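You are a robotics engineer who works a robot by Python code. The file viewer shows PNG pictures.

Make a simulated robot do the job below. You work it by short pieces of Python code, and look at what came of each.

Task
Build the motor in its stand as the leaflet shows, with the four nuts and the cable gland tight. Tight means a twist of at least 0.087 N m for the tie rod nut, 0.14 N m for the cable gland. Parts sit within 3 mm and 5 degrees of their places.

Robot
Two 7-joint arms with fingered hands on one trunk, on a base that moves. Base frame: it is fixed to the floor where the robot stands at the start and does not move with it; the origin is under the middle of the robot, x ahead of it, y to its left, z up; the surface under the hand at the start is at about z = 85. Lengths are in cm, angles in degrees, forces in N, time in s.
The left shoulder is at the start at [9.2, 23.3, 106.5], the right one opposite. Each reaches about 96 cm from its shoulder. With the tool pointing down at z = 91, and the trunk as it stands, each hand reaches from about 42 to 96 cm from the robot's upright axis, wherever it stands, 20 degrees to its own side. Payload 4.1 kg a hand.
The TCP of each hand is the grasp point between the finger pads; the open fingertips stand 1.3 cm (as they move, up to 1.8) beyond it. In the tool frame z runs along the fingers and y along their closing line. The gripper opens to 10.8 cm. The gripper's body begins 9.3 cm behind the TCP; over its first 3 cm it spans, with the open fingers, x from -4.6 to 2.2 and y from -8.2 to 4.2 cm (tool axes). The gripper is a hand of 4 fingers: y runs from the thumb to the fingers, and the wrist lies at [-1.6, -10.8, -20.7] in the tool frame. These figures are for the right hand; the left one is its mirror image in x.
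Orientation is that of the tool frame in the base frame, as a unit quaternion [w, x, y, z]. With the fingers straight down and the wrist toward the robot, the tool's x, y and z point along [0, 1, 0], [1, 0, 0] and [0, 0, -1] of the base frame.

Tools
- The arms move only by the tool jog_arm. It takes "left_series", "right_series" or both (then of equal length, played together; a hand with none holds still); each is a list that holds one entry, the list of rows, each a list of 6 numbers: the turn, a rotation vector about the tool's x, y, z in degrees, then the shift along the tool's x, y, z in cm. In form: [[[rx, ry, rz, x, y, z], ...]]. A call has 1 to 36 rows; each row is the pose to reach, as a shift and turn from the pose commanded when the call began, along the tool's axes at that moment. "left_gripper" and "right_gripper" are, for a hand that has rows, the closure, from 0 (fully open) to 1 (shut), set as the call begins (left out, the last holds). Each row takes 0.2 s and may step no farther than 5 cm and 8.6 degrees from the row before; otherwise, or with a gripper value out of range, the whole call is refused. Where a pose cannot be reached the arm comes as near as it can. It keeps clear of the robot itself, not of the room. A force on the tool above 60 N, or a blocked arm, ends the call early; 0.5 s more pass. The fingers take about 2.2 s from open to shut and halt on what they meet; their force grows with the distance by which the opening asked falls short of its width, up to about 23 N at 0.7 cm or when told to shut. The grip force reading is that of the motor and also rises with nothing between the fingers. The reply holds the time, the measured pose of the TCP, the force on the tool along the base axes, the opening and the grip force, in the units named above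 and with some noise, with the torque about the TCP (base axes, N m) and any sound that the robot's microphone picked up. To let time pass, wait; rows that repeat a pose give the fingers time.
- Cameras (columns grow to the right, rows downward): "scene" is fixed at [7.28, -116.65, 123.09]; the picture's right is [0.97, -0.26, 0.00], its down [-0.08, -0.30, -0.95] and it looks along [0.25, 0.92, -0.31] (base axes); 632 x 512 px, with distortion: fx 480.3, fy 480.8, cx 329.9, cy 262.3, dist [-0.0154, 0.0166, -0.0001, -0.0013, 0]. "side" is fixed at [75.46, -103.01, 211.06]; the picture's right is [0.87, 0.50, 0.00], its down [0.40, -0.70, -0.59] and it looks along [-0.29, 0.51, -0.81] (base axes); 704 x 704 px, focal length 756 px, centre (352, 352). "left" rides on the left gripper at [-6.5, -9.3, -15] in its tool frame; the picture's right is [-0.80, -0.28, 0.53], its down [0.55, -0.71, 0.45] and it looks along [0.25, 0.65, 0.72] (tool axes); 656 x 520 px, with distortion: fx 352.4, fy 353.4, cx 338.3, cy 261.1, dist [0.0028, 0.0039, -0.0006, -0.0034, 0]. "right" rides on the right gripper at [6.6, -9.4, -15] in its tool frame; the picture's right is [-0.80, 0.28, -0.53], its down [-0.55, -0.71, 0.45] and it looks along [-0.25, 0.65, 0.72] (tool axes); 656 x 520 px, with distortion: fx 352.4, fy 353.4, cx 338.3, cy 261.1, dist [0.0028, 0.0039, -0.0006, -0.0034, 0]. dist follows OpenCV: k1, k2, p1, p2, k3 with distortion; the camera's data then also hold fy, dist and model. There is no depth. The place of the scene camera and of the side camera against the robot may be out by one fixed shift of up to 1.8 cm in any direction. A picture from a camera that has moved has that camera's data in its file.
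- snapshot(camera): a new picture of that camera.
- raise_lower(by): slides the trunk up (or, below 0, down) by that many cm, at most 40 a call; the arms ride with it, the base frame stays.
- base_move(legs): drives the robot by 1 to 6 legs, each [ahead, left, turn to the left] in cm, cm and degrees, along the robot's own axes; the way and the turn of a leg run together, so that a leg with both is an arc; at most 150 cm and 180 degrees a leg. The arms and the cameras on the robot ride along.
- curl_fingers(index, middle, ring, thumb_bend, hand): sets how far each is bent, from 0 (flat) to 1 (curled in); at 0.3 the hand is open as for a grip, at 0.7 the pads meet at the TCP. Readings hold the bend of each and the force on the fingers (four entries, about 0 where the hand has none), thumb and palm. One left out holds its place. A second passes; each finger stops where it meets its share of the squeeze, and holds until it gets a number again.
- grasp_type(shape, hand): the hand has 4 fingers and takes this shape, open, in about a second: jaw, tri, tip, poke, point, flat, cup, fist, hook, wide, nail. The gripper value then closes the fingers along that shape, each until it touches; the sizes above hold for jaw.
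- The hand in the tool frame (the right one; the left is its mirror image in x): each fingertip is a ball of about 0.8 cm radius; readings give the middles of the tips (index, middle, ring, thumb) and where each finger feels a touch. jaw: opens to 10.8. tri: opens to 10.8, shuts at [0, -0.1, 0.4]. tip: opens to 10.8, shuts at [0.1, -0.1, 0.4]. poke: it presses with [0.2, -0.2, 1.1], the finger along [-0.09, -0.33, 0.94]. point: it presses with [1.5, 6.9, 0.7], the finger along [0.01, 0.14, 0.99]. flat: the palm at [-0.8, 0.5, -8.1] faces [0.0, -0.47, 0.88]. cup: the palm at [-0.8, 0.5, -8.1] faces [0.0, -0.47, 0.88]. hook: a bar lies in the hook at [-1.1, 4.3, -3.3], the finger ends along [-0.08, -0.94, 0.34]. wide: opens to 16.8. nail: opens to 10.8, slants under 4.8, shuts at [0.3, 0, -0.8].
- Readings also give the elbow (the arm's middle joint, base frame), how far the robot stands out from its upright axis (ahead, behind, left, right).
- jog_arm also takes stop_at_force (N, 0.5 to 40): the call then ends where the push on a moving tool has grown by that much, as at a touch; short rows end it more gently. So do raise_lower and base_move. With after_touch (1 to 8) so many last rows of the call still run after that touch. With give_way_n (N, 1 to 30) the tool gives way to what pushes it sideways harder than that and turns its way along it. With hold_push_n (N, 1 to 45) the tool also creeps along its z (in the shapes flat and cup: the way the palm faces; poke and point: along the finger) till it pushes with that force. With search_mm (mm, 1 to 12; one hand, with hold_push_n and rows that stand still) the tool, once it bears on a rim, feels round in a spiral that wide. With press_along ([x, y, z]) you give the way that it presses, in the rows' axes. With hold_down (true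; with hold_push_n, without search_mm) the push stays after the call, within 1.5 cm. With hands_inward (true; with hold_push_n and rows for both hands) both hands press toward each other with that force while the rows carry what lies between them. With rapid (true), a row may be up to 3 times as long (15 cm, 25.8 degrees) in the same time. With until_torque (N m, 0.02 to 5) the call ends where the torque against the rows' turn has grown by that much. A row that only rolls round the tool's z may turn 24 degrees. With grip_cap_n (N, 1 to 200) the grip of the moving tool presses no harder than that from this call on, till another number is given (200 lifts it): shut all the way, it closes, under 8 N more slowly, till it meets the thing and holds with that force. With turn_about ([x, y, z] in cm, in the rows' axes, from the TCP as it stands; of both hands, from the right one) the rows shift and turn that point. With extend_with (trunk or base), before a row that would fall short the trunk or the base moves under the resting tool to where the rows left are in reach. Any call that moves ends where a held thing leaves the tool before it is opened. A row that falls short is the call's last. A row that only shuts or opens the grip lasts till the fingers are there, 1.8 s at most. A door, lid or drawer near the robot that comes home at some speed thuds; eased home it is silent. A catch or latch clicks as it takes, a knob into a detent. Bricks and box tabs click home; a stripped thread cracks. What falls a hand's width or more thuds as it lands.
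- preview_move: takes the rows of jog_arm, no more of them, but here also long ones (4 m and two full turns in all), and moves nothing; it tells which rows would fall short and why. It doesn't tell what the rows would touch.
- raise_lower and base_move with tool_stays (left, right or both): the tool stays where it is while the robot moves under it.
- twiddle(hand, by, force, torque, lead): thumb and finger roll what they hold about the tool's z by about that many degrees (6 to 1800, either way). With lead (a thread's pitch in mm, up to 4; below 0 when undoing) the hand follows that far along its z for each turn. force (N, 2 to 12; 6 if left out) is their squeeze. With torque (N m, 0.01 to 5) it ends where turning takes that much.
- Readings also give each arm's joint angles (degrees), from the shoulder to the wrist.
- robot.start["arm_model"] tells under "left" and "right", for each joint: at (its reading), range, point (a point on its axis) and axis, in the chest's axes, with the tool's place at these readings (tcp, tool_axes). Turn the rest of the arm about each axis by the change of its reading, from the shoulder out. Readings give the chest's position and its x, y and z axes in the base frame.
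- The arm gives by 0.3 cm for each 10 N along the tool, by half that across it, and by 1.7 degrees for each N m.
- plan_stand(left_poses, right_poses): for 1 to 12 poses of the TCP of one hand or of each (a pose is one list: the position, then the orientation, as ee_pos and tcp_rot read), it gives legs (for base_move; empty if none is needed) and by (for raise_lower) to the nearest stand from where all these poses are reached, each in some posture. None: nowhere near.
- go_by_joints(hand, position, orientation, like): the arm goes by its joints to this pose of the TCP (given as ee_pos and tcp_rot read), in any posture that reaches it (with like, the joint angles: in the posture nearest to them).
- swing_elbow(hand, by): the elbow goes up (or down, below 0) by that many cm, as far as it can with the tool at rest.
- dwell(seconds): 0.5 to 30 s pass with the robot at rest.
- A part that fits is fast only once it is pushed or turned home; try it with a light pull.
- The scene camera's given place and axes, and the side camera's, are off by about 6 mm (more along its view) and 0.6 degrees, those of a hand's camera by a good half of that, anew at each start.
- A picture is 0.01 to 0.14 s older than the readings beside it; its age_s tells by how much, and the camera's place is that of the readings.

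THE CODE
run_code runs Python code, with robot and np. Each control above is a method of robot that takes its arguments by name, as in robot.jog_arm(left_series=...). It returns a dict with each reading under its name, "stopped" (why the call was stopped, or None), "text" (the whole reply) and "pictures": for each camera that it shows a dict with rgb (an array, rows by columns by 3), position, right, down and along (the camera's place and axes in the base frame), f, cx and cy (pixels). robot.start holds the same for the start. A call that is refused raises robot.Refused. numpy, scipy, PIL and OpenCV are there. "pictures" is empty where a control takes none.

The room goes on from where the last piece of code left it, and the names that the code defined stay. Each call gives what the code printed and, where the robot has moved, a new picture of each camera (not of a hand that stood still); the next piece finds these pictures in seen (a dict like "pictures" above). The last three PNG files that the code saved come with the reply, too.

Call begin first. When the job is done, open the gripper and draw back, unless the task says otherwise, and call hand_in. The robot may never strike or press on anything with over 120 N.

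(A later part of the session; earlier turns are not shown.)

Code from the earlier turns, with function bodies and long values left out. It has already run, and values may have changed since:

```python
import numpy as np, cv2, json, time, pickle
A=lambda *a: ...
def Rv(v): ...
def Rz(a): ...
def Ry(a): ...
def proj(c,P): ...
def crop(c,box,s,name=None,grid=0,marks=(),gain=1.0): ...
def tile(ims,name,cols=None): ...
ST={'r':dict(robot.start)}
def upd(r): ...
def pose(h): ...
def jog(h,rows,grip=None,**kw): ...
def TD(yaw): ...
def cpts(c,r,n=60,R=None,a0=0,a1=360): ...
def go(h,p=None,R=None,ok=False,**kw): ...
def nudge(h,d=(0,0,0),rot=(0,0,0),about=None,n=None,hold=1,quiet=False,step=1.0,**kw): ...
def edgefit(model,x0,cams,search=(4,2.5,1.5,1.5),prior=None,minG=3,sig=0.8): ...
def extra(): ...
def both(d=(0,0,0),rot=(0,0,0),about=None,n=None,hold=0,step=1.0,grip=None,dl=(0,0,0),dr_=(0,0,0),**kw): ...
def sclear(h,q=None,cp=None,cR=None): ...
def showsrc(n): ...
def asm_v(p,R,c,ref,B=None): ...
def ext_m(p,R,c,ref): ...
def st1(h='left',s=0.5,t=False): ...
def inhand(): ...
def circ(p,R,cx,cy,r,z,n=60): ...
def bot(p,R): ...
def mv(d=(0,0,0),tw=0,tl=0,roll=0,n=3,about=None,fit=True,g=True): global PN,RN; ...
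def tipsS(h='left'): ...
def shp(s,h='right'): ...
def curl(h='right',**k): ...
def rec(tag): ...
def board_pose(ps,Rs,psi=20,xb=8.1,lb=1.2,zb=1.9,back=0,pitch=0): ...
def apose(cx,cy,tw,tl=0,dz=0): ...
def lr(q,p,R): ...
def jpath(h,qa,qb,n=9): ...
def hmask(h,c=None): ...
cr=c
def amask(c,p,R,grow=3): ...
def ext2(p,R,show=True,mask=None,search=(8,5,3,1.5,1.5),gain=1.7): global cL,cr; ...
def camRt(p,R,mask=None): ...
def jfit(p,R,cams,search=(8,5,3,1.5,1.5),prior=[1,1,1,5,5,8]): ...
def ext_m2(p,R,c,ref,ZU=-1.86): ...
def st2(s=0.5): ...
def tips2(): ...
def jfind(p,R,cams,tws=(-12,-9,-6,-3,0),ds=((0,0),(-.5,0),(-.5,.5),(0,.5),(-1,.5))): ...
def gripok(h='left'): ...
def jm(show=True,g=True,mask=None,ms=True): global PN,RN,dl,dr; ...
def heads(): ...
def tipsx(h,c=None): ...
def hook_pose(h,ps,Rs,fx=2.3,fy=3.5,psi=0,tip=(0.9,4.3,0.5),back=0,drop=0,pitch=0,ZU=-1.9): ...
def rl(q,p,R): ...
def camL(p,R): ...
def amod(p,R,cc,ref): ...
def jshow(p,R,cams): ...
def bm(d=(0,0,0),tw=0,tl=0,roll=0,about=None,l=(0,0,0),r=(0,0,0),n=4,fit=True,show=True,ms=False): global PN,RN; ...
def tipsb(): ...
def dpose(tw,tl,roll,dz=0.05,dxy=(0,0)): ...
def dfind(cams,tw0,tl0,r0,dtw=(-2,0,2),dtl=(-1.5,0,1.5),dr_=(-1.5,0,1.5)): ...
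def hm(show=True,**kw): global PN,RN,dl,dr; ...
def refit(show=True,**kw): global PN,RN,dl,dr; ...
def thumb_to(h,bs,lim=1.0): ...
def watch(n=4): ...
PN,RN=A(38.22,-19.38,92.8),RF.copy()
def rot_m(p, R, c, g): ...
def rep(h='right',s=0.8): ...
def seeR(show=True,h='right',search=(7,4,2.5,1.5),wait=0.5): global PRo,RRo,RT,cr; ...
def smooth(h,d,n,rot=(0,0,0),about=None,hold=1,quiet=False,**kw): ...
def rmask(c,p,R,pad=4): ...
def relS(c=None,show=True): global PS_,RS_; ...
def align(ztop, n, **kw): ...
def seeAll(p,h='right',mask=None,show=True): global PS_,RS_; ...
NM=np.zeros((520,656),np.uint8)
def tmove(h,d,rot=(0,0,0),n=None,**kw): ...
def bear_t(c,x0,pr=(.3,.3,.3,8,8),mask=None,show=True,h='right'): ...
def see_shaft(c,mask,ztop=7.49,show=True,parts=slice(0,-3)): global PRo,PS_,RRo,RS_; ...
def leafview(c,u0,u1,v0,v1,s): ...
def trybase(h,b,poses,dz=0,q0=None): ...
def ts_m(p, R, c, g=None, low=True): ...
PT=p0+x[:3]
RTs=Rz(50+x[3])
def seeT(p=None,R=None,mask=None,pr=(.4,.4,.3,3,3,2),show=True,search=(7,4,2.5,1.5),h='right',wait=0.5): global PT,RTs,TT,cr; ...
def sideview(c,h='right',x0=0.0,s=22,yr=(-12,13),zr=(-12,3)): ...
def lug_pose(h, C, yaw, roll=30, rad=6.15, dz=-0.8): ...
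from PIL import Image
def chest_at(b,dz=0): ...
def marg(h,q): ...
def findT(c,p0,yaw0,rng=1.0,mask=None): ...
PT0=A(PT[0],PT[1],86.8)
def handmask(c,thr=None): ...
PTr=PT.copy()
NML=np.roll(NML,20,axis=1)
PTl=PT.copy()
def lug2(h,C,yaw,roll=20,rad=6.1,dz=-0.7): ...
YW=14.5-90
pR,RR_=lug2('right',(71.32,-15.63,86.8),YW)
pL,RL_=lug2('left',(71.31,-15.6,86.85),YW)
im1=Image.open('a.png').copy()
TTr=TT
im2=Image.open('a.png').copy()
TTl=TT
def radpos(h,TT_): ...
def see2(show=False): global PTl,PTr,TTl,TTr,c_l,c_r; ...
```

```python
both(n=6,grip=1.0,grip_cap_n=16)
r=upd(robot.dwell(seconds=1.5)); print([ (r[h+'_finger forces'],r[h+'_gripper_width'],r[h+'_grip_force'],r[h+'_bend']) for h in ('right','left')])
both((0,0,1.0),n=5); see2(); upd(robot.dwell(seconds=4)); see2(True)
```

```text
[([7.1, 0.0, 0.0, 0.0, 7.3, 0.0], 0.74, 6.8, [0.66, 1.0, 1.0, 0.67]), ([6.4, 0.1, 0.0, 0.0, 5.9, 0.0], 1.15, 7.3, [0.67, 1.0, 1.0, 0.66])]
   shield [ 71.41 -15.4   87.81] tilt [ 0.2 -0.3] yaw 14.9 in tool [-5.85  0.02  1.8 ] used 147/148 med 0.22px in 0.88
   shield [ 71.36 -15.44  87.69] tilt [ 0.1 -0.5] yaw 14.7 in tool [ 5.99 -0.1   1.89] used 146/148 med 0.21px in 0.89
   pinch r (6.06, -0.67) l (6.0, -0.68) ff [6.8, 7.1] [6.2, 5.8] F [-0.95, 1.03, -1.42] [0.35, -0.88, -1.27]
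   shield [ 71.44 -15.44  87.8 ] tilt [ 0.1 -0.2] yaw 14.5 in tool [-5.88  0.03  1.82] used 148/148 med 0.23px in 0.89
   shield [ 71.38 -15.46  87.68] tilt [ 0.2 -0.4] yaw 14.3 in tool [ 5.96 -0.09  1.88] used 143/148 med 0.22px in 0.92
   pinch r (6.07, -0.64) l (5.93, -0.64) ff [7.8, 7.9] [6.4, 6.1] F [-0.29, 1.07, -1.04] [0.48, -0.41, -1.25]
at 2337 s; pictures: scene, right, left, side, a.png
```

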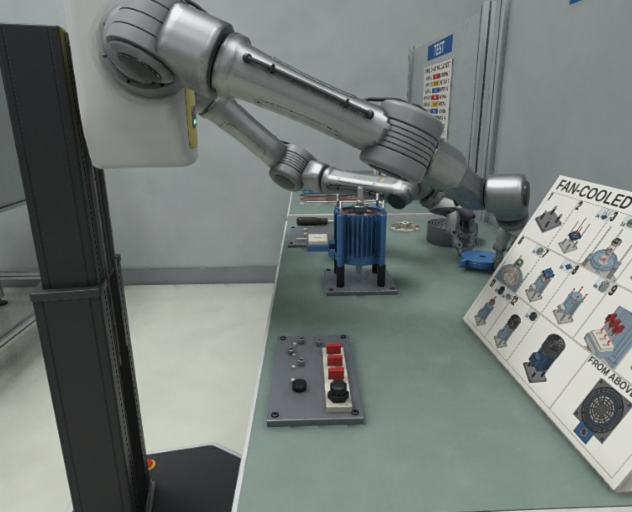

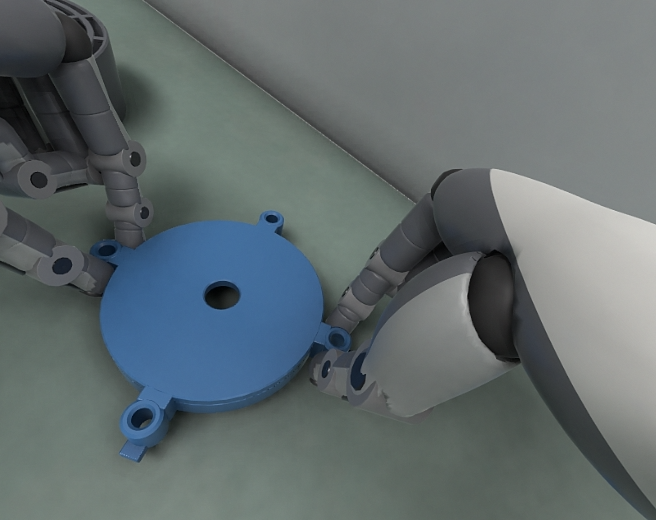

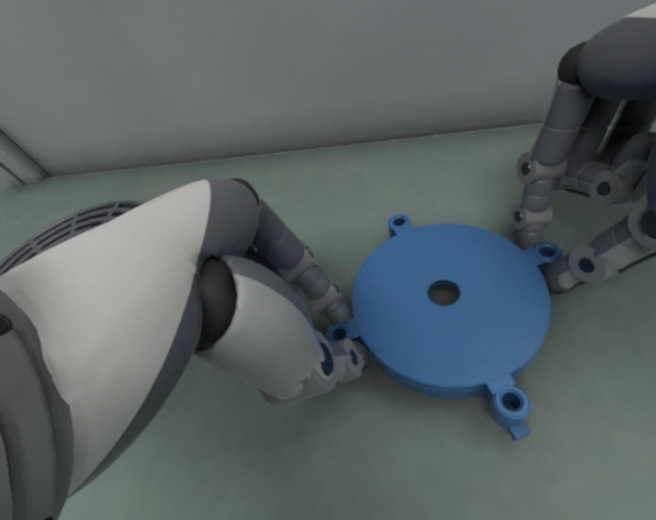

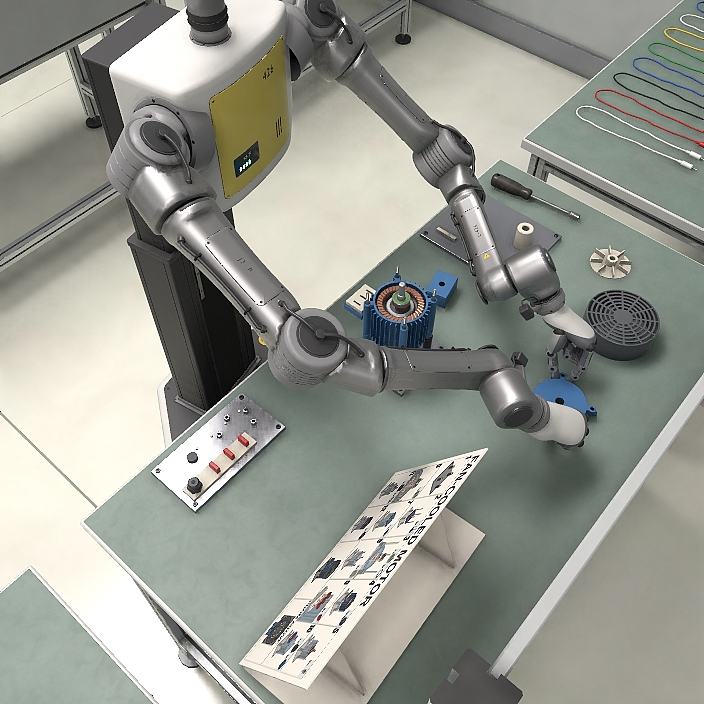

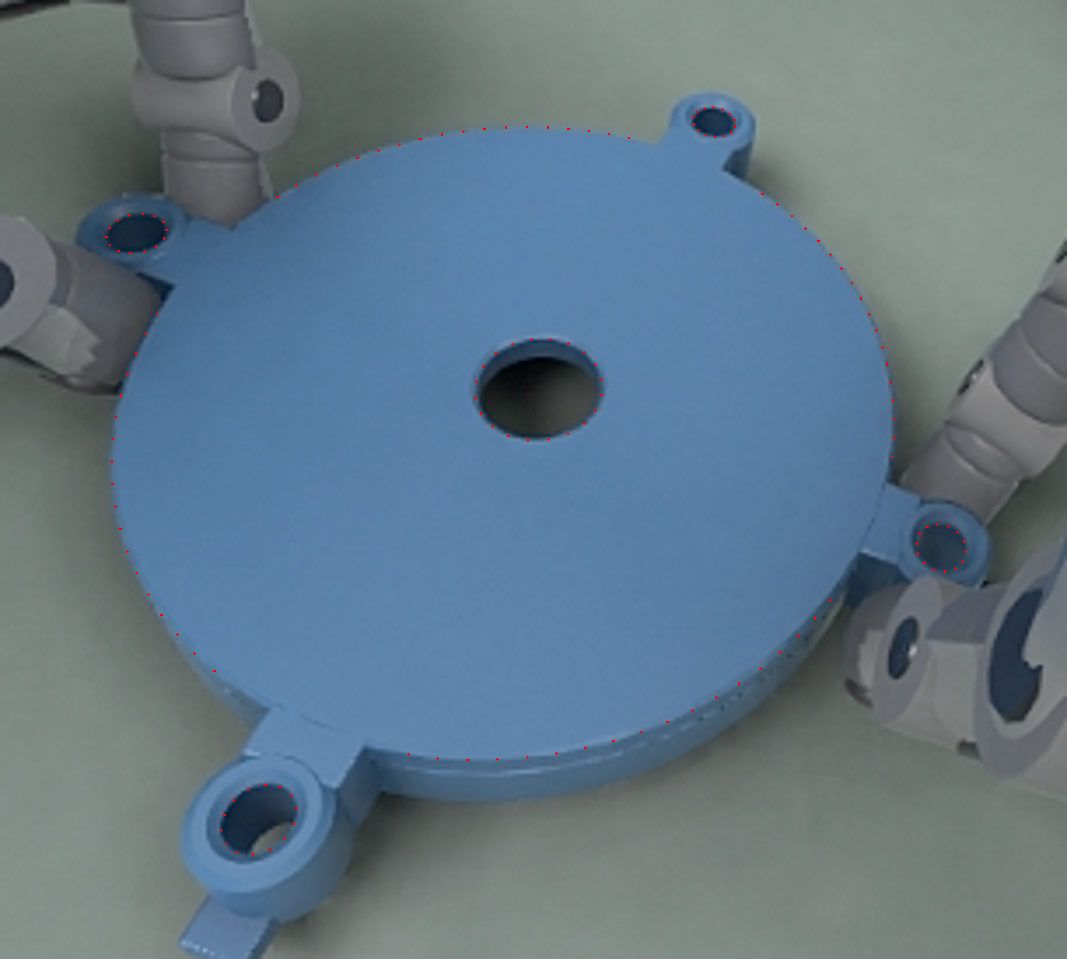

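```python
def both_s(d=(0,0,0),rot=(0,0,0),about=None,n=12,hold=1,**kw):
    d=A(d); rot=A(rot); a={}
    ab=(pose('left')[0]+pose('right')[0])/2 if about is None else A(about)
    for h in ('left','right'):
        p,R=pose(h); rows=[]
        for k in range(1,n+1):
            s=0.5-0.5*np.cos(np.pi*k/n); Q=Rv(rot*s); pk=Q@(p-ab)+ab+d*s
            rows.append([float(v) for v in list(R.T@rot*s)+list(R.T@(pk-p))])
        a[h+'_series']=[rows+[rows[-1]]*hold]
    r=upd(robot.jog_arm(**a,**kw))
    if r['stopped'] or extra(): print('  STOP',r['stopped'],extra())
    return r
both_s((-1,0,4),n=14); see2(); print(sclear('right'),sclear('left'),ST['r']['chest position'])
```

```text
shield [ 70.38 -15.42  91.89] tilt [ 1.4 -0. ] yaw 14.5 in tool [-5.83  0.02  1.81] used 144/148 med 0.22px in 0.87
   shield [ 70.45 -15.54  91.72] tilt [1.5 0. ] yaw 14.3 in tool [ 5.91 -0.01  1.8 ] used 143/148 med 0.18px in 0.90
   pinch r (6.03, -0.63) l (5.83, -0.58) ff [15.4, 14.8] [14.9, 13.7] F [-1.38, 3.55, -1.13] [1.3, -3.97, -1.01]
{'rotor': 49.0, 'rods': 11.9, 'leaf': 9.0, 'lid': 30.8, 'bench': 17.0} {'rotor': 16.4, 'rods': 7.6, 'leaf': 35.4, 'lid': 12.8, 'bench': 13.3} [-7.24, -13.76, 131.29]
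at 2342 s; pictures: scene, right, left, side
```

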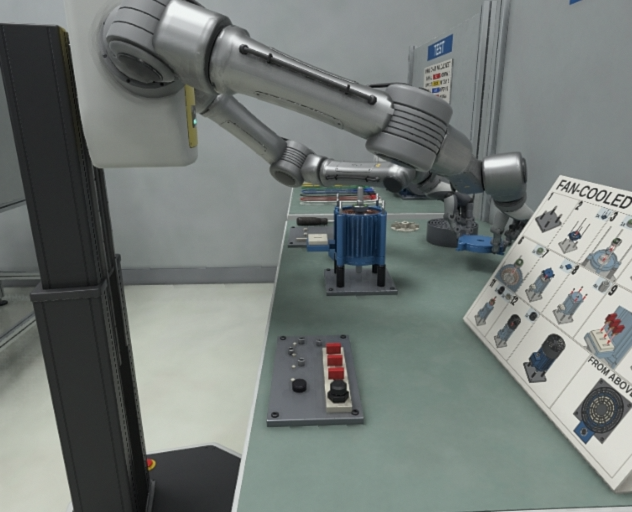

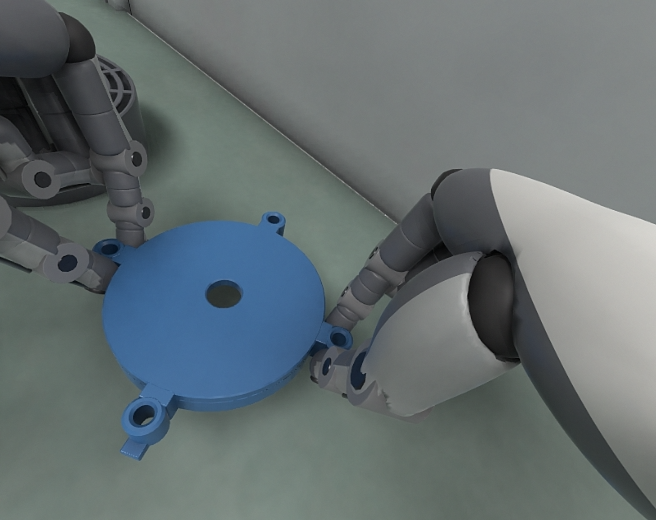

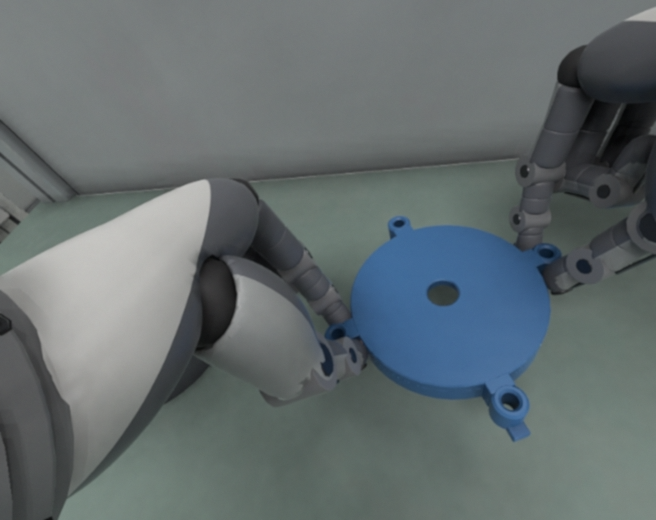

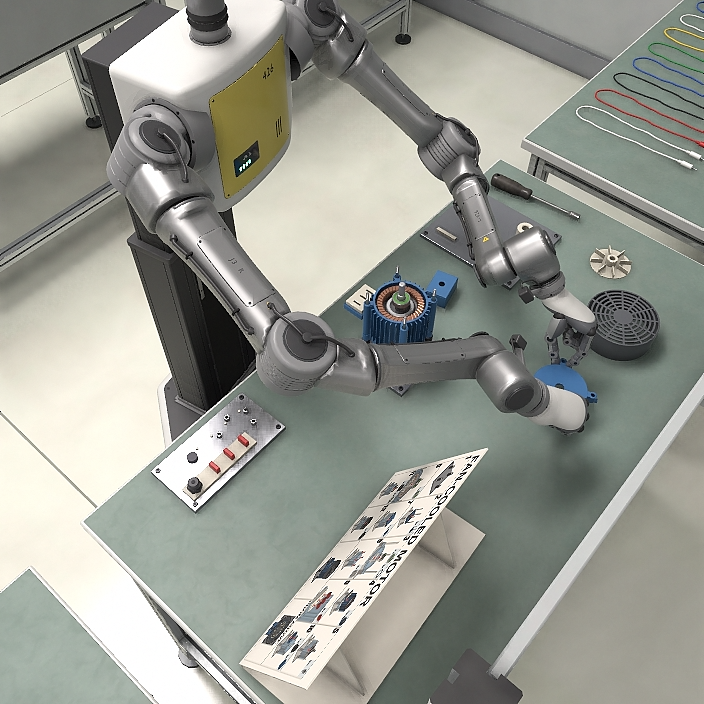

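```python
both(n=3,grip_cap_n=11); upd(robot.dwell(seconds=1.5)); see2(); upd(robot.dwell(seconds=3)); see2()
```

```text
shield [ 70.34 -15.44  91.86] tilt [ 0.7 -0.1] yaw 14.1 in tool [-5.89 -0.02  1.83] used 147/148 med 0.24px in 0.89
   shield [ 70.42 -15.5   91.68] tilt [0.7 0. ] yaw 13.9 in tool [ 5.93 -0.01  1.83] used 145/148 med 0.20px in 0.90
   pinch r (5.98, -0.6) l (5.97, -0.62) ff [11.3, 11.6] [9.6, 9.7] F [-1.41, 2.46, -0.71] [1.34, -2.5, -1.48]
   shield [ 70.35 -15.45  91.87] tilt [ 0.7 -0.1] yaw 14.2 in tool [-5.9  -0.02  1.83] used 146/148 med 0.23px in 0.90
   shield [ 70.43 -15.51  91.67] tilt [0.7 0. ] yaw 13.9 in tool [ 5.93 -0.    1.84] used 144/148 med 0.18px in 0.90
   pinch r (5.99, -0.6) l (5.97, -0.67) ff [10.9, 11.2] [9.6, 9.7] F [-1.26, 2.53, -1.28] [1.49, -2.95, -1.46]
at 2348 s; pictures: scene, side
```

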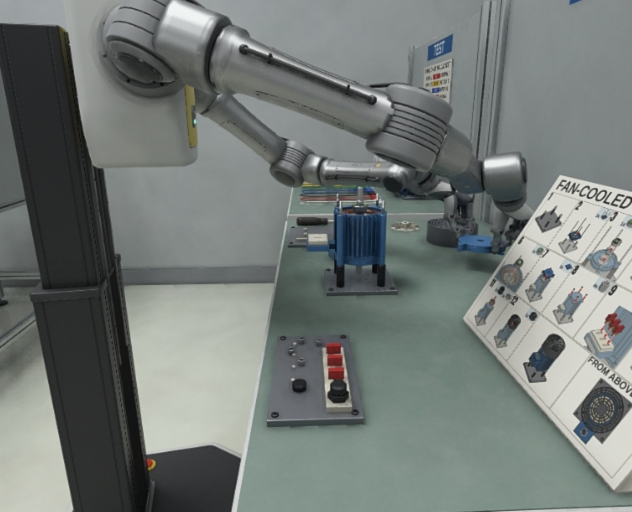

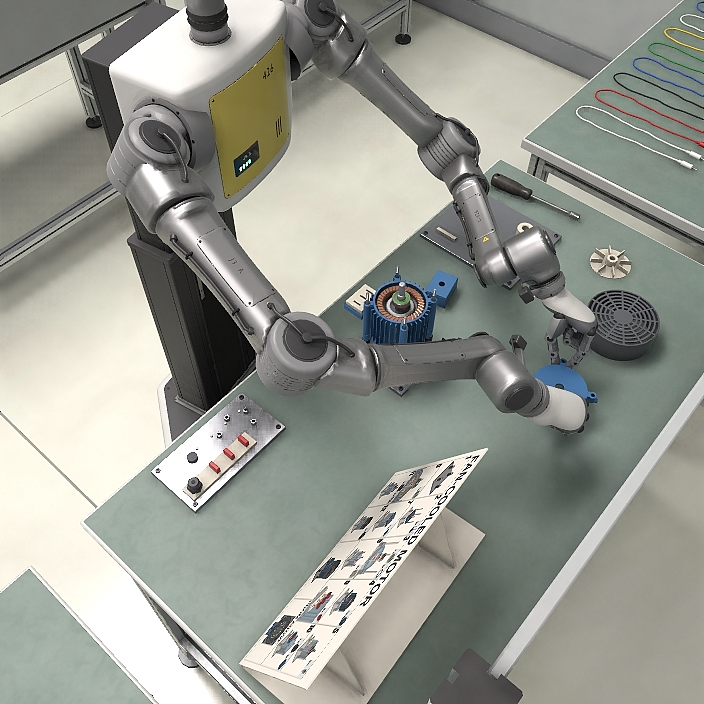

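```python
both_s((-4,0,8),n=22); see2(); print(sclear('right'),sclear('left'),ST['r']['chest position'],ST['r']['trunk travel left (down, up)'])
assert abs(radpos('left',TTl)[1]+0.65)<0.2 and abs(radpos('right',TTr)[1]+0.62)<0.2
upd(robot.raise_lower(by=10.5)); print(ST['r']['stopped'],extra()); see2(); print(sclear('right'),sclear('left'),ST['r']['chest position'])
```

```text
shield [ 66.35 -15.43  99.89] tilt [1.1 0.4] yaw 14.2 in tool [-5.85 -0.03  1.77] used 146/148 med 0.28px in 0.86
   shield [ 66.34 -15.44  99.79] tilt [1.2 0.6] yaw 14.0 in tool [5.92 0.05 1.87] used 140/148 med 0.20px in 0.93
   pinch r (5.98, -0.62) l (5.92, -0.66) ff [11.6, 11.2] [10.9, 10.0] F [-1.51, 3.08, -1.68] [1.46, -3.56, -1.38]
{'rotor': 52.4, 'rods': 13.1, 'leaf': 12.1, 'lid': 34.5, 'bench': 25.2} {'rotor': 19.1, 'rods': 9.8, 'leaf': 38.6, 'lid': 17.4, 'bench': 14.5} [-7.41, -13.77, 131.51] [-82.0, 12.0]
None 
   shield [ 66.37 -15.5  110.44] tilt [1.  0.3] yaw 14.2 in tool [-5.87 -0.01  1.76] used 146/148 med 0.24px in 0.85
   shield [ 66.39 -15.57 110.3 ] tilt [1.1 0.5] yaw 13.8 in tool [5.9  0.07 1.87] used 141/148 med 0.19px in 0.89
   pinch r (5.93, -0.57) l (5.87, -0.61) ff [11.2, 11.1] [9.8, 9.4] F [-1.57, 2.84, -1.35] [1.18, -2.69, -1.1]
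{'rotor': 57.8, 'rods': 21.3, 'leaf': 17.3, 'lid': 42.5, 'bench': 35.5} {'rotor': 26.6, 'rods': 18.5, 'leaf': 41.5, 'lid': 26.2, 'bench': 24.8} [-7.28, -13.88, 141.68]
at 2356 s; pictures: scene, right, left, side
```

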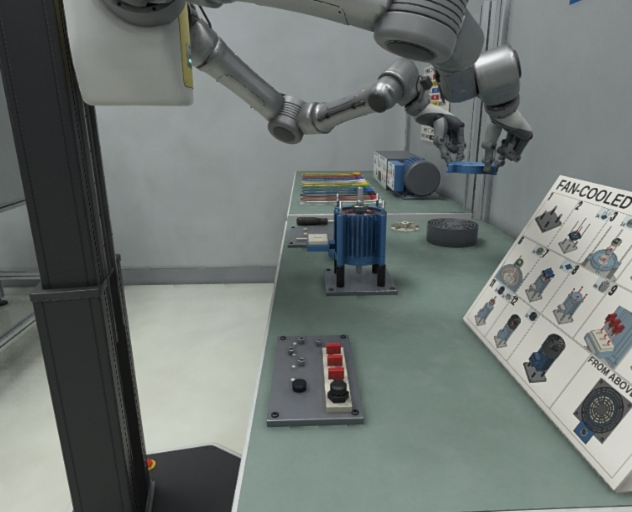

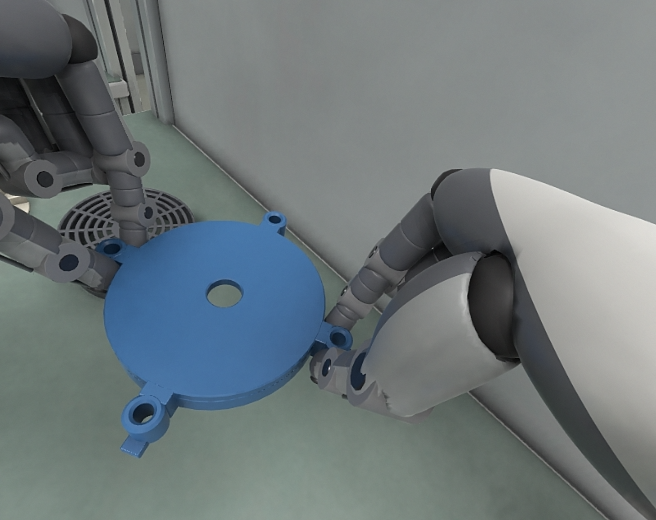

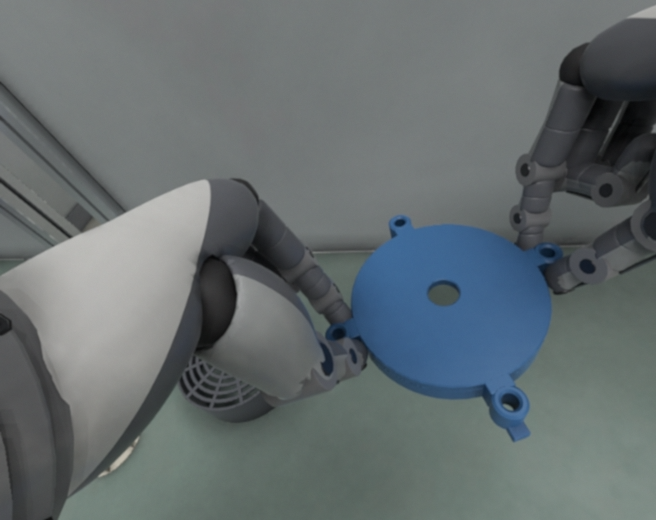

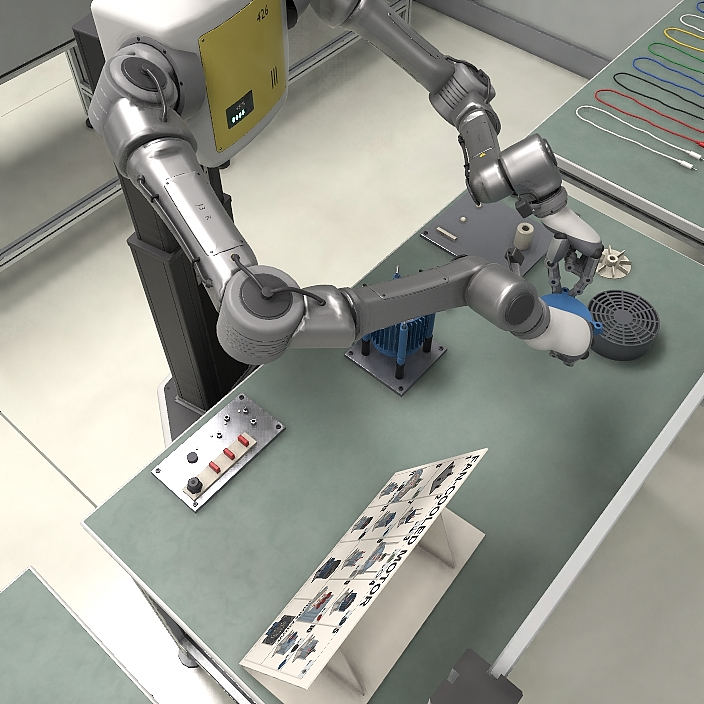

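```python
upd(robot.base_move(legs=[[-11,-14,0],[0,0,10]])); print(ST['r']['robot x, y, heading'],ST['r']['stopped'],extra()); see2()
def base_for(C,yaw):
    b=ST['r']['robot x, y, heading']; P=(PTl+PTr)/2; y0=np.degrees(np.arctan2(RTs[1,0],RTs[0,0])); t=yaw-y0
    v=Rz(t)@(P-A(b[0],b[1],0)); return C[0]-v[0],C[1]-v[1],b[2]+t
print(base_for((38.2,-19.4),33.6),sclear('right'),sclear('left'))
```

```text
[-19.44, -27.52, 9.8] None 
   shield [ 54.59 -16.47 110.28] tilt [1.2 0.6] yaw 24.7 in tool [-5.85  0.05  1.76] used 144/148 med 0.25px in 0.83
   shield [ 54.54 -16.59 110.18] tilt [1.2 0.8] yaw 24.4 in tool [5.87 0.02 1.84] used 141/148 med 0.21px in 0.90
   pinch r (5.89, -0.57) l (5.81, -0.59) ff [10.6, 10.7] [9.1, 8.7] F [-1.13, 2.21, -1.09] [1.74, -1.71, -1.36]
(np.float64(-33.084232490401945), np.float64(-42.11687913009217), np.float64(19.031245759843795)) {'rotor': 58.7, 'rods': 19.4, 'leaf': 19.7, 'lid': 42.2, 'bench': 35.5} {'rotor': 38.0, 'rods': 16.2, 'leaf': 43.7, 'lid': 29.0, 'bench': 30.2}
at 2359 s; pictures: scene, right, left, side
```

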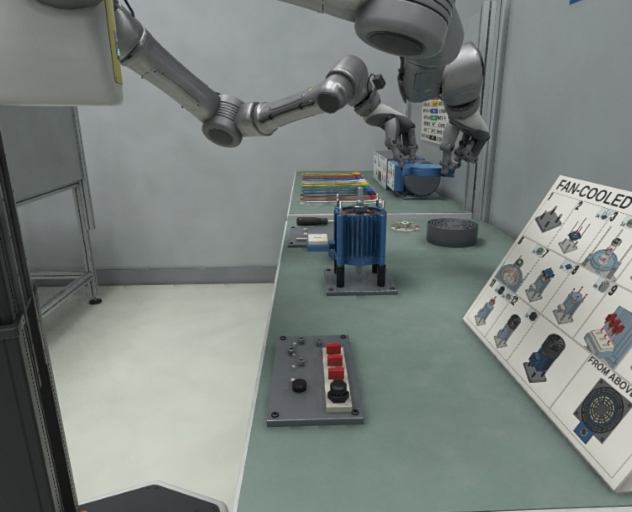

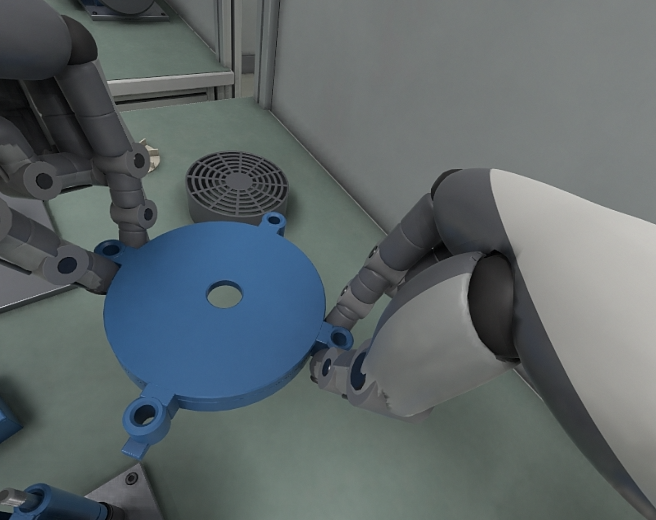

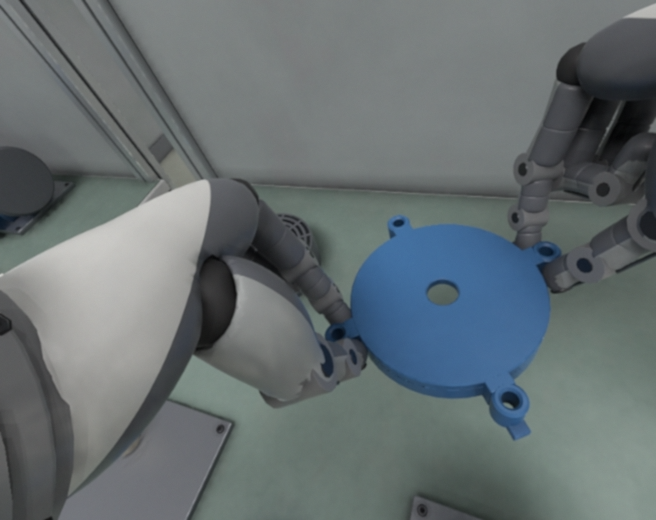

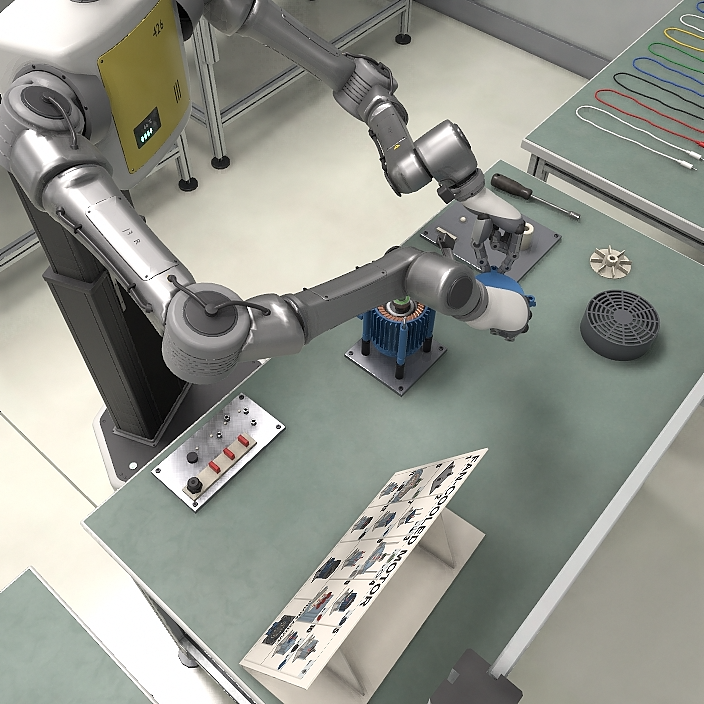

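```python
x,y,hd=base_for((38.2,-19.4),33.6); b=ST['r']['robot x, y, heading']
d=Rz(-hd)@A(x-b[0],y-b[1],0)
upd(robot.base_move(legs=[[0,0,float(hd-b[2])],[float(d[0]),float(d[1]),0]])); print(ST['r']['robot x, y, heading'],ST['r']['stopped'],extra()); see2()
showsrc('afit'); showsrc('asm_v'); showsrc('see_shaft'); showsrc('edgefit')
```

```text
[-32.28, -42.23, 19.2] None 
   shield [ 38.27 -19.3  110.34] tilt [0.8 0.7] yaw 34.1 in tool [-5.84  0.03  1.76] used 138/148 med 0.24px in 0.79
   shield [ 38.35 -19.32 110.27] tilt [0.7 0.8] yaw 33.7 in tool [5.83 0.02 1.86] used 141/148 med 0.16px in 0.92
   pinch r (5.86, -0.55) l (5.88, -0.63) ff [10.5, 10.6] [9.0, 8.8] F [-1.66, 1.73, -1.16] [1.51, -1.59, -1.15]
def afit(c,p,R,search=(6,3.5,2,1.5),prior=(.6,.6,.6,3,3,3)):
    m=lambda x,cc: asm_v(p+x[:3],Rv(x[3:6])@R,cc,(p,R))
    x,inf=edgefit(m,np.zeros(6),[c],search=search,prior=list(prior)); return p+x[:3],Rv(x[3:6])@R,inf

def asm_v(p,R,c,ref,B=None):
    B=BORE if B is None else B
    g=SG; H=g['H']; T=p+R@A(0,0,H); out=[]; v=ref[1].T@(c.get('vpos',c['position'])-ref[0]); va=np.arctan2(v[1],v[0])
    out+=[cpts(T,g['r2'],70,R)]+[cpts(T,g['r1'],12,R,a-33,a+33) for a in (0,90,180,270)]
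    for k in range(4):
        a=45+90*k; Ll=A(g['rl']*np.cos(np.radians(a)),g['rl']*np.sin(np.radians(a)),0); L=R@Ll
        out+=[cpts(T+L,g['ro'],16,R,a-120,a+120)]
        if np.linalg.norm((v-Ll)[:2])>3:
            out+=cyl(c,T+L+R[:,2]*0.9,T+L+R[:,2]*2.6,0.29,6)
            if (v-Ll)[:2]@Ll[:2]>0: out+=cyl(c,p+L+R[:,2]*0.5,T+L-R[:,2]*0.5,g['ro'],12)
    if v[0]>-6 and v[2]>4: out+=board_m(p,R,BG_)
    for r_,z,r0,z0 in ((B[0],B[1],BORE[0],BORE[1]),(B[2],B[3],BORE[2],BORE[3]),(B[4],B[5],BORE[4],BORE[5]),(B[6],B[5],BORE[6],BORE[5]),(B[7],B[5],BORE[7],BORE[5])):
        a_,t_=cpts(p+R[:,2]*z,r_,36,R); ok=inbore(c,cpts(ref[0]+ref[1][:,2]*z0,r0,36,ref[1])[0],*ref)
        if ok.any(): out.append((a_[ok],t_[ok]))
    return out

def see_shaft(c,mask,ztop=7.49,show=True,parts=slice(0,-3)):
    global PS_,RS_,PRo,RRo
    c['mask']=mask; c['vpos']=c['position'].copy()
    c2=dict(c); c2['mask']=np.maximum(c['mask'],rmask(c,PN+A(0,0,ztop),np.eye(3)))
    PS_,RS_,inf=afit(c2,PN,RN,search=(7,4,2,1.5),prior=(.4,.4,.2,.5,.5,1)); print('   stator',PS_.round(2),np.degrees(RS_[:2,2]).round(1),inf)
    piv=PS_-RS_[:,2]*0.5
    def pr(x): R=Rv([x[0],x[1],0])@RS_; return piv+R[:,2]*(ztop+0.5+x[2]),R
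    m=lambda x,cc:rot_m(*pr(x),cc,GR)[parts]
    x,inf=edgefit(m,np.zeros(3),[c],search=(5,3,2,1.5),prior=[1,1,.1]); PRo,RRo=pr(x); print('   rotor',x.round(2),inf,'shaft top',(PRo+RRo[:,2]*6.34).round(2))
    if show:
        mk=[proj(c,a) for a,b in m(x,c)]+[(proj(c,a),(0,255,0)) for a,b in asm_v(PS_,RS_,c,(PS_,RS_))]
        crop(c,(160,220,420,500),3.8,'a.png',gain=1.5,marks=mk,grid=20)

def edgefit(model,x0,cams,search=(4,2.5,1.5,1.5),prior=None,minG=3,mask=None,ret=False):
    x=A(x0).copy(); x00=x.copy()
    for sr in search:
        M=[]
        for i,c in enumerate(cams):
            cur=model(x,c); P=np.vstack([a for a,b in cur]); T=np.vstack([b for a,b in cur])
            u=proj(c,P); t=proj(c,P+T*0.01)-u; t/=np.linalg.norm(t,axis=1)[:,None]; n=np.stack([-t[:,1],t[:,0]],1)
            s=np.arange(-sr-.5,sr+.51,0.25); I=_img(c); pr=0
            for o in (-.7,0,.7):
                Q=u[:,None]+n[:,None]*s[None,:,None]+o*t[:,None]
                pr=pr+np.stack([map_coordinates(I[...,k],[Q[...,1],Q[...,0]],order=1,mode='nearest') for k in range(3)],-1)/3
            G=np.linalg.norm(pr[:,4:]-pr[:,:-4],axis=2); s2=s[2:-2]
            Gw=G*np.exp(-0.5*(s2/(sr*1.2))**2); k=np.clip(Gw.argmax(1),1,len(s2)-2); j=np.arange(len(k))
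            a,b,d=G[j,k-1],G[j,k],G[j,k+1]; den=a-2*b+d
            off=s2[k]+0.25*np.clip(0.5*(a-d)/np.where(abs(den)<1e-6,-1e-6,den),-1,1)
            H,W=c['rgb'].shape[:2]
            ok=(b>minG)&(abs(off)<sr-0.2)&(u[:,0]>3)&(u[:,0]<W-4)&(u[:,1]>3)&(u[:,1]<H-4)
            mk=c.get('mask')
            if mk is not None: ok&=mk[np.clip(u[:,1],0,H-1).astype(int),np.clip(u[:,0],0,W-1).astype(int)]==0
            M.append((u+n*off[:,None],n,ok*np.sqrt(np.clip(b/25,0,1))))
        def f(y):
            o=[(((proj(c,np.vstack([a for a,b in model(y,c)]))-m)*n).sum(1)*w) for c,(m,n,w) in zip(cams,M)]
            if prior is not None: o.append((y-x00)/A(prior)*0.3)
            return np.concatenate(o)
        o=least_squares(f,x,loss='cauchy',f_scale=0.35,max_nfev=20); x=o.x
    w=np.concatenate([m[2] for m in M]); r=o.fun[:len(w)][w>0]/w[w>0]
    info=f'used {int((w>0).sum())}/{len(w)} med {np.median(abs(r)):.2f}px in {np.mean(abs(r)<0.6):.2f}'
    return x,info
at 2363 s; pictures: scene, right, left, side
```

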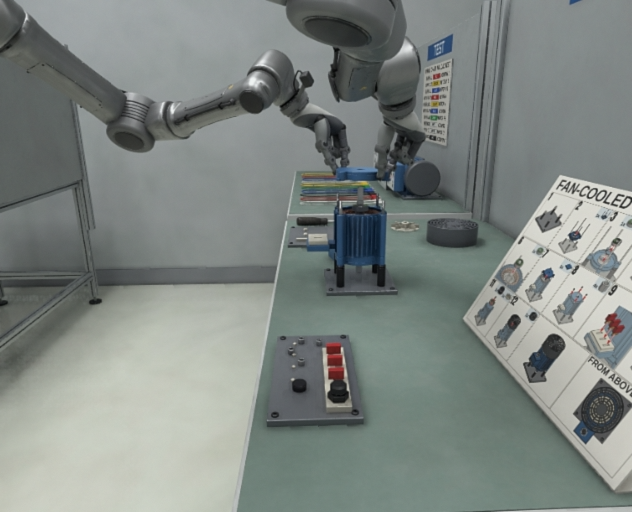

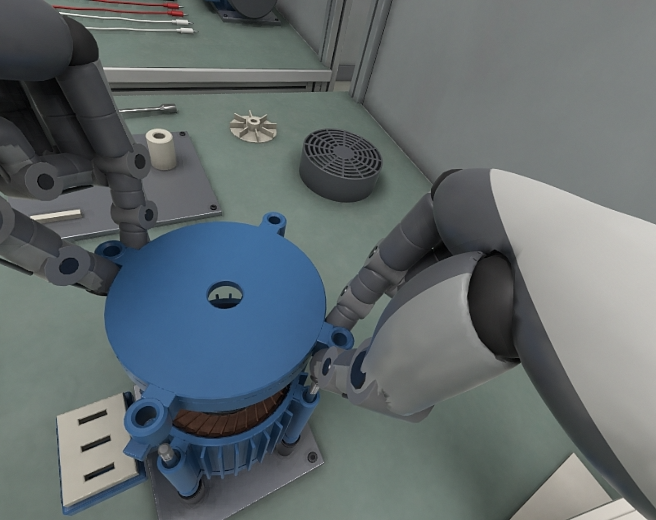

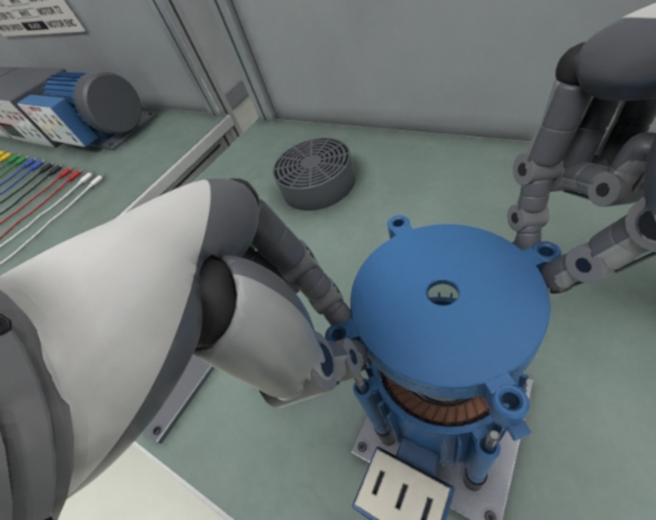

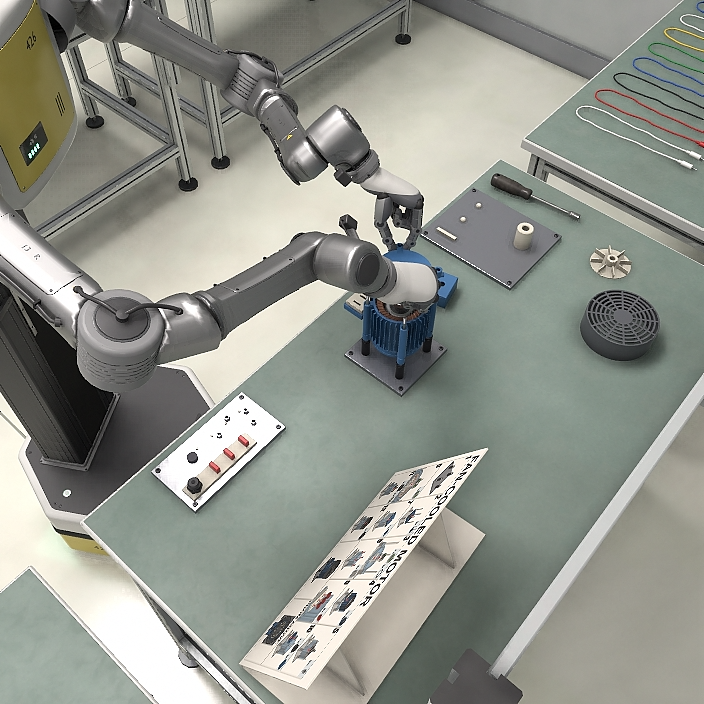

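```python
def shmask(c,p,R,grow=3):
    m=np.zeros(c['rgb'].shape[:2],np.uint8)
    def hull(P): cv2.fillConvexPoly(m,cv2.convexHull(proj(c,P).astype(np.float32)).astype(np.int32),1)
    hull(np.vstack([cpts(p,5.2,40,R)[0],cpts(p-R[:,2]*1.75,5.25,40,R)[0]]))
    for k in range(4):
        Q=R@Rz(90*k); hull(np.vstack([cpts(p+Q@A(r_,0,z_),0.76,12,R)[0] for r_ in (5,6.185) for z_ in (0,-1.7)]))
        hull(np.array([p+Q@A(a,b,z_) for a in (6.5,7.6) for b in (-.4,.4) for z_ in (-1.7,-1.3)]))
    return cv2.dilate(m,np.ones((2*grow+1,)*2,np.uint8))
def othermask(c):
    h='left' if c['hand']=='right' else 'right'; p,R=pose(h); m=np.zeros(c['rgb'].shape[:2],np.uint8)
    t=A(ST['r'][h+'_fingertips'])
    for a,b in ((t[0],A(0,3,-4)),(t[3],A(0,-4,-3))):
        for s in np.linspace(0,1,8):
            P=p+R@(a*(1-s)+b*s); u=proj(c,P[None])[0]; rr=1.25*352/np.dot(P-c['position'],c['along']); cv2.circle(m,(int(u[0]),int(u[1])),int(rr),1,-1)
    return m
def rel(show=True,new=True):
    global PQ,RQ
    if new: see2()
    cams=[]; P0=(PTl+PTr)/2; R0=RTs.copy()
    for c,mk,P in ((c_r,NM,PTr),(c_l,NML,PTl)):
        o=othermask(c); a=dict(c); a['mask']=np.maximum(mk,o); a['part']='sh'; b=dict(c); b['mask']=np.maximum(np.maximum(mk,o),shmask(c,P,R0)); b['part']='st'; cams+=[a,b]
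    C0=A(38.2,-19.4,103)
    def m(x,c):
        k=6 if c['hand']=='right' else 12; Q=Rv(x[k+3:k+6]); f=lambda p,R:(Q@(p-C0)+C0+x[k:k+3],Q@R)
        if c['part']=='sh': return ts_m(*f(P0+x[:3],Rv(x[3:6])@R0),c)
        return asm_v(*f(PN,RN),c,(PN,RN))
    x,inf=edgefit(m,np.zeros(18),cams,search=(5,3,2,1.5),prior=[.4,.4,.4,2,2,2]+[.25,.25,.25,.5,.5,.5]*2)
    PQ=P0+x[:3]; RQ=Rv(x[3:6])@R0
    print('REL off',(PQ-RQ[:,2]*1.7-PN)[:2].round(2),'z %.2f'%PQ[2],'tilt',np.degrees(RQ[:2,2]).round(1),'dyaw %.2f'%(np.degrees(np.arctan2(RQ[1,0],RQ[0,0]))-33.61),inf,'cam',x[6:].round(2))
    if show:
        ims=[]
        for a,b,box in ((cams[0],cams[1],(40,190,370,520)),(cams[2],cams[3],(290,190,620,520))):
            pts=proj(b,np.vstack([q for q,_ in m(x,b)])); ok=b['mask'][np.clip(pts[:,1],0,519).astype(int),np.clip(pts[:,0],0,655).astype(int)]==0
            ims.append(crop(a,box,2.9,gain=1.4,marks=[proj(a,np.vstack([q for q,_ in m(x,a)])),(pts[ok],(0,255,0))]))
        tile(ims,'a.png')
    return x
x=rel(new=False)
```

```text
REL off [ 0.09 -0.07] z 110.16 tilt [0.8 0.8] dyaw 0.45 used 595/1285 med 0.19px in 0.88 cam [ 0.03  0.13  0.11  0.08 -0.12 -0.34 -0.03  0.15  0.16  0.13 -0.2   0.03]
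at 2363 s; pictures: a.png
```

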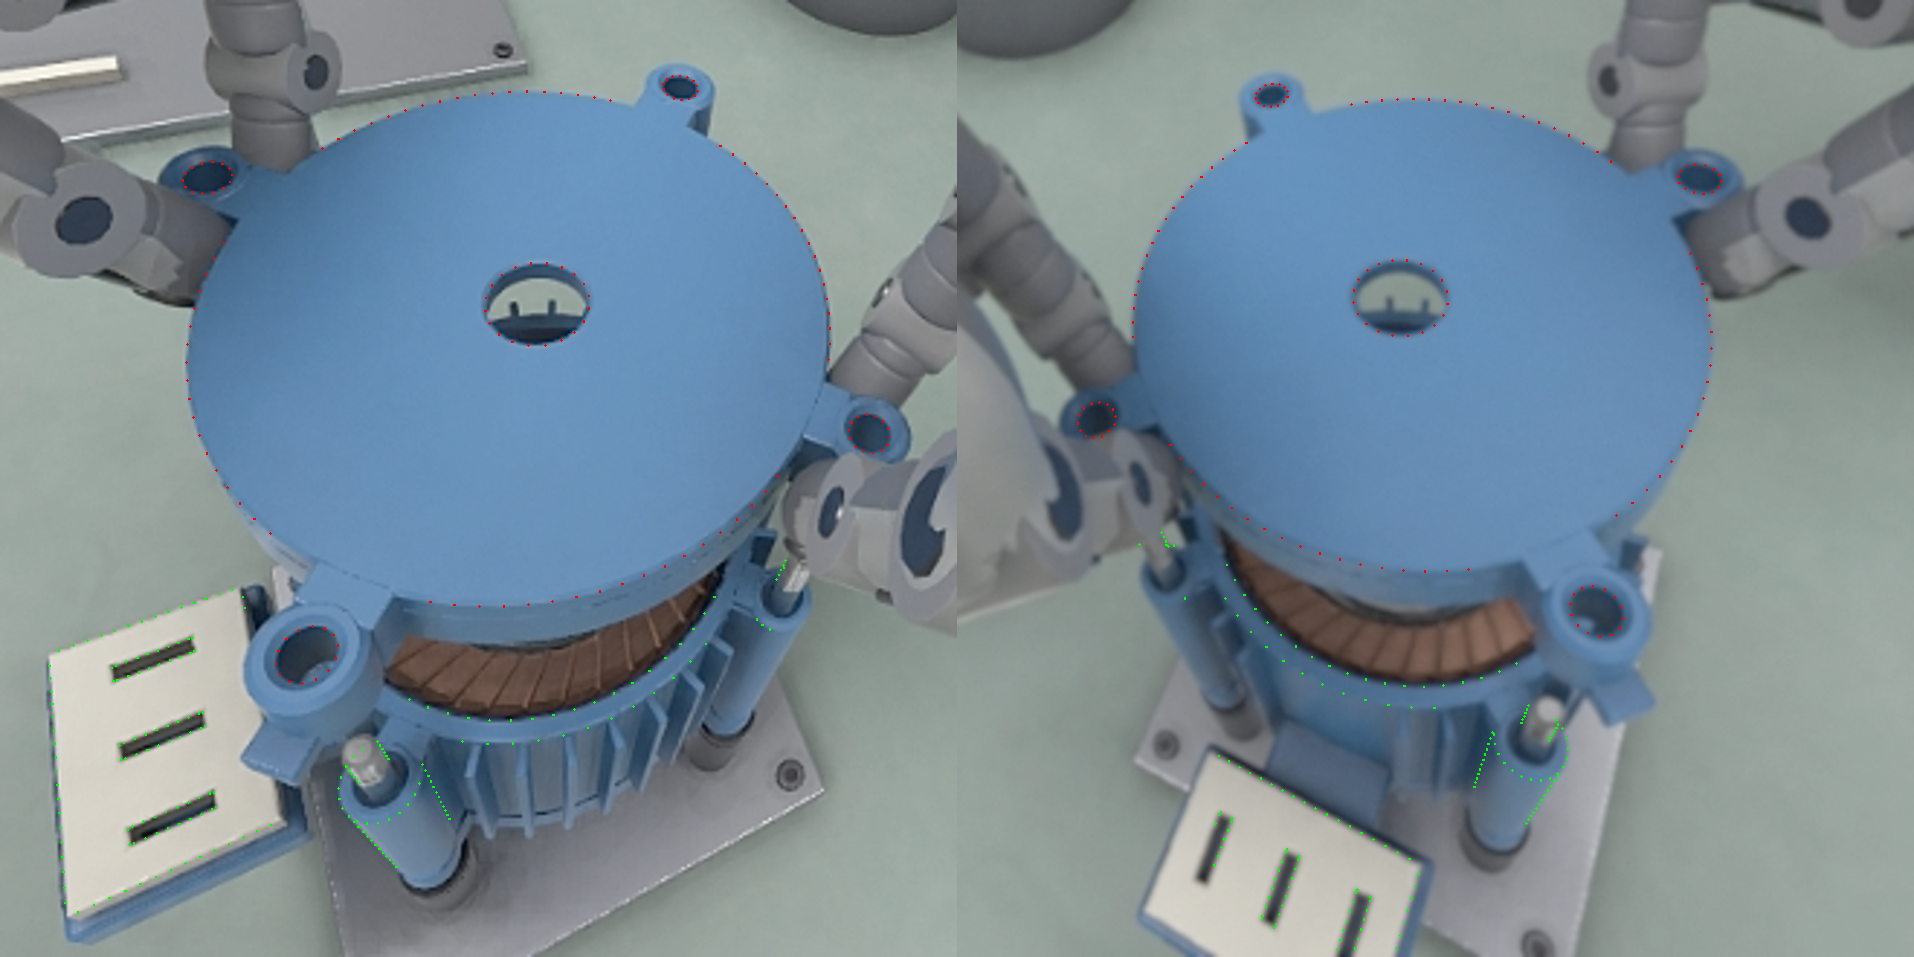

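```python
both((-0.09,0.07,0),rot=(0.8,-0.8,-0.45),about=PQ-A(0,0,1.7),n=4,hold=1)
both_s((0,0,-2.7),n=12); x=rel()
```

```text
shield [ 38.28 -19.38 107.59] tilt [ 0.4 -0.1] yaw 33.5 in tool [-5.84  0.01  1.77] used 141/148 med 0.23px in 0.82
   shield [ 38.26 -19.39 107.51] tilt [0.3 0.1] yaw 33.3 in tool [5.75 0.01 1.86] used 143/148 med 0.16px in 0.95
   pinch r (5.87, -0.54) l (5.91, -0.59) ff [10.8, 10.4] [9.3, 9.3] F [-1.84, 2.25, -0.85] [1.8, -2.03, -1.2]
REL off [ 0.02 -0.08] z 107.48 tilt [0.4 0. ] dyaw -0.12 used 567/1259 med 0.22px in 0.86 cam [-0.    0.07  0.03  0.01  0.08 -0.18  0.06  0.09  0.08  0.15 -0.11  0.01]
at 2368 s; pictures: scene, right, left, side, a.png
```

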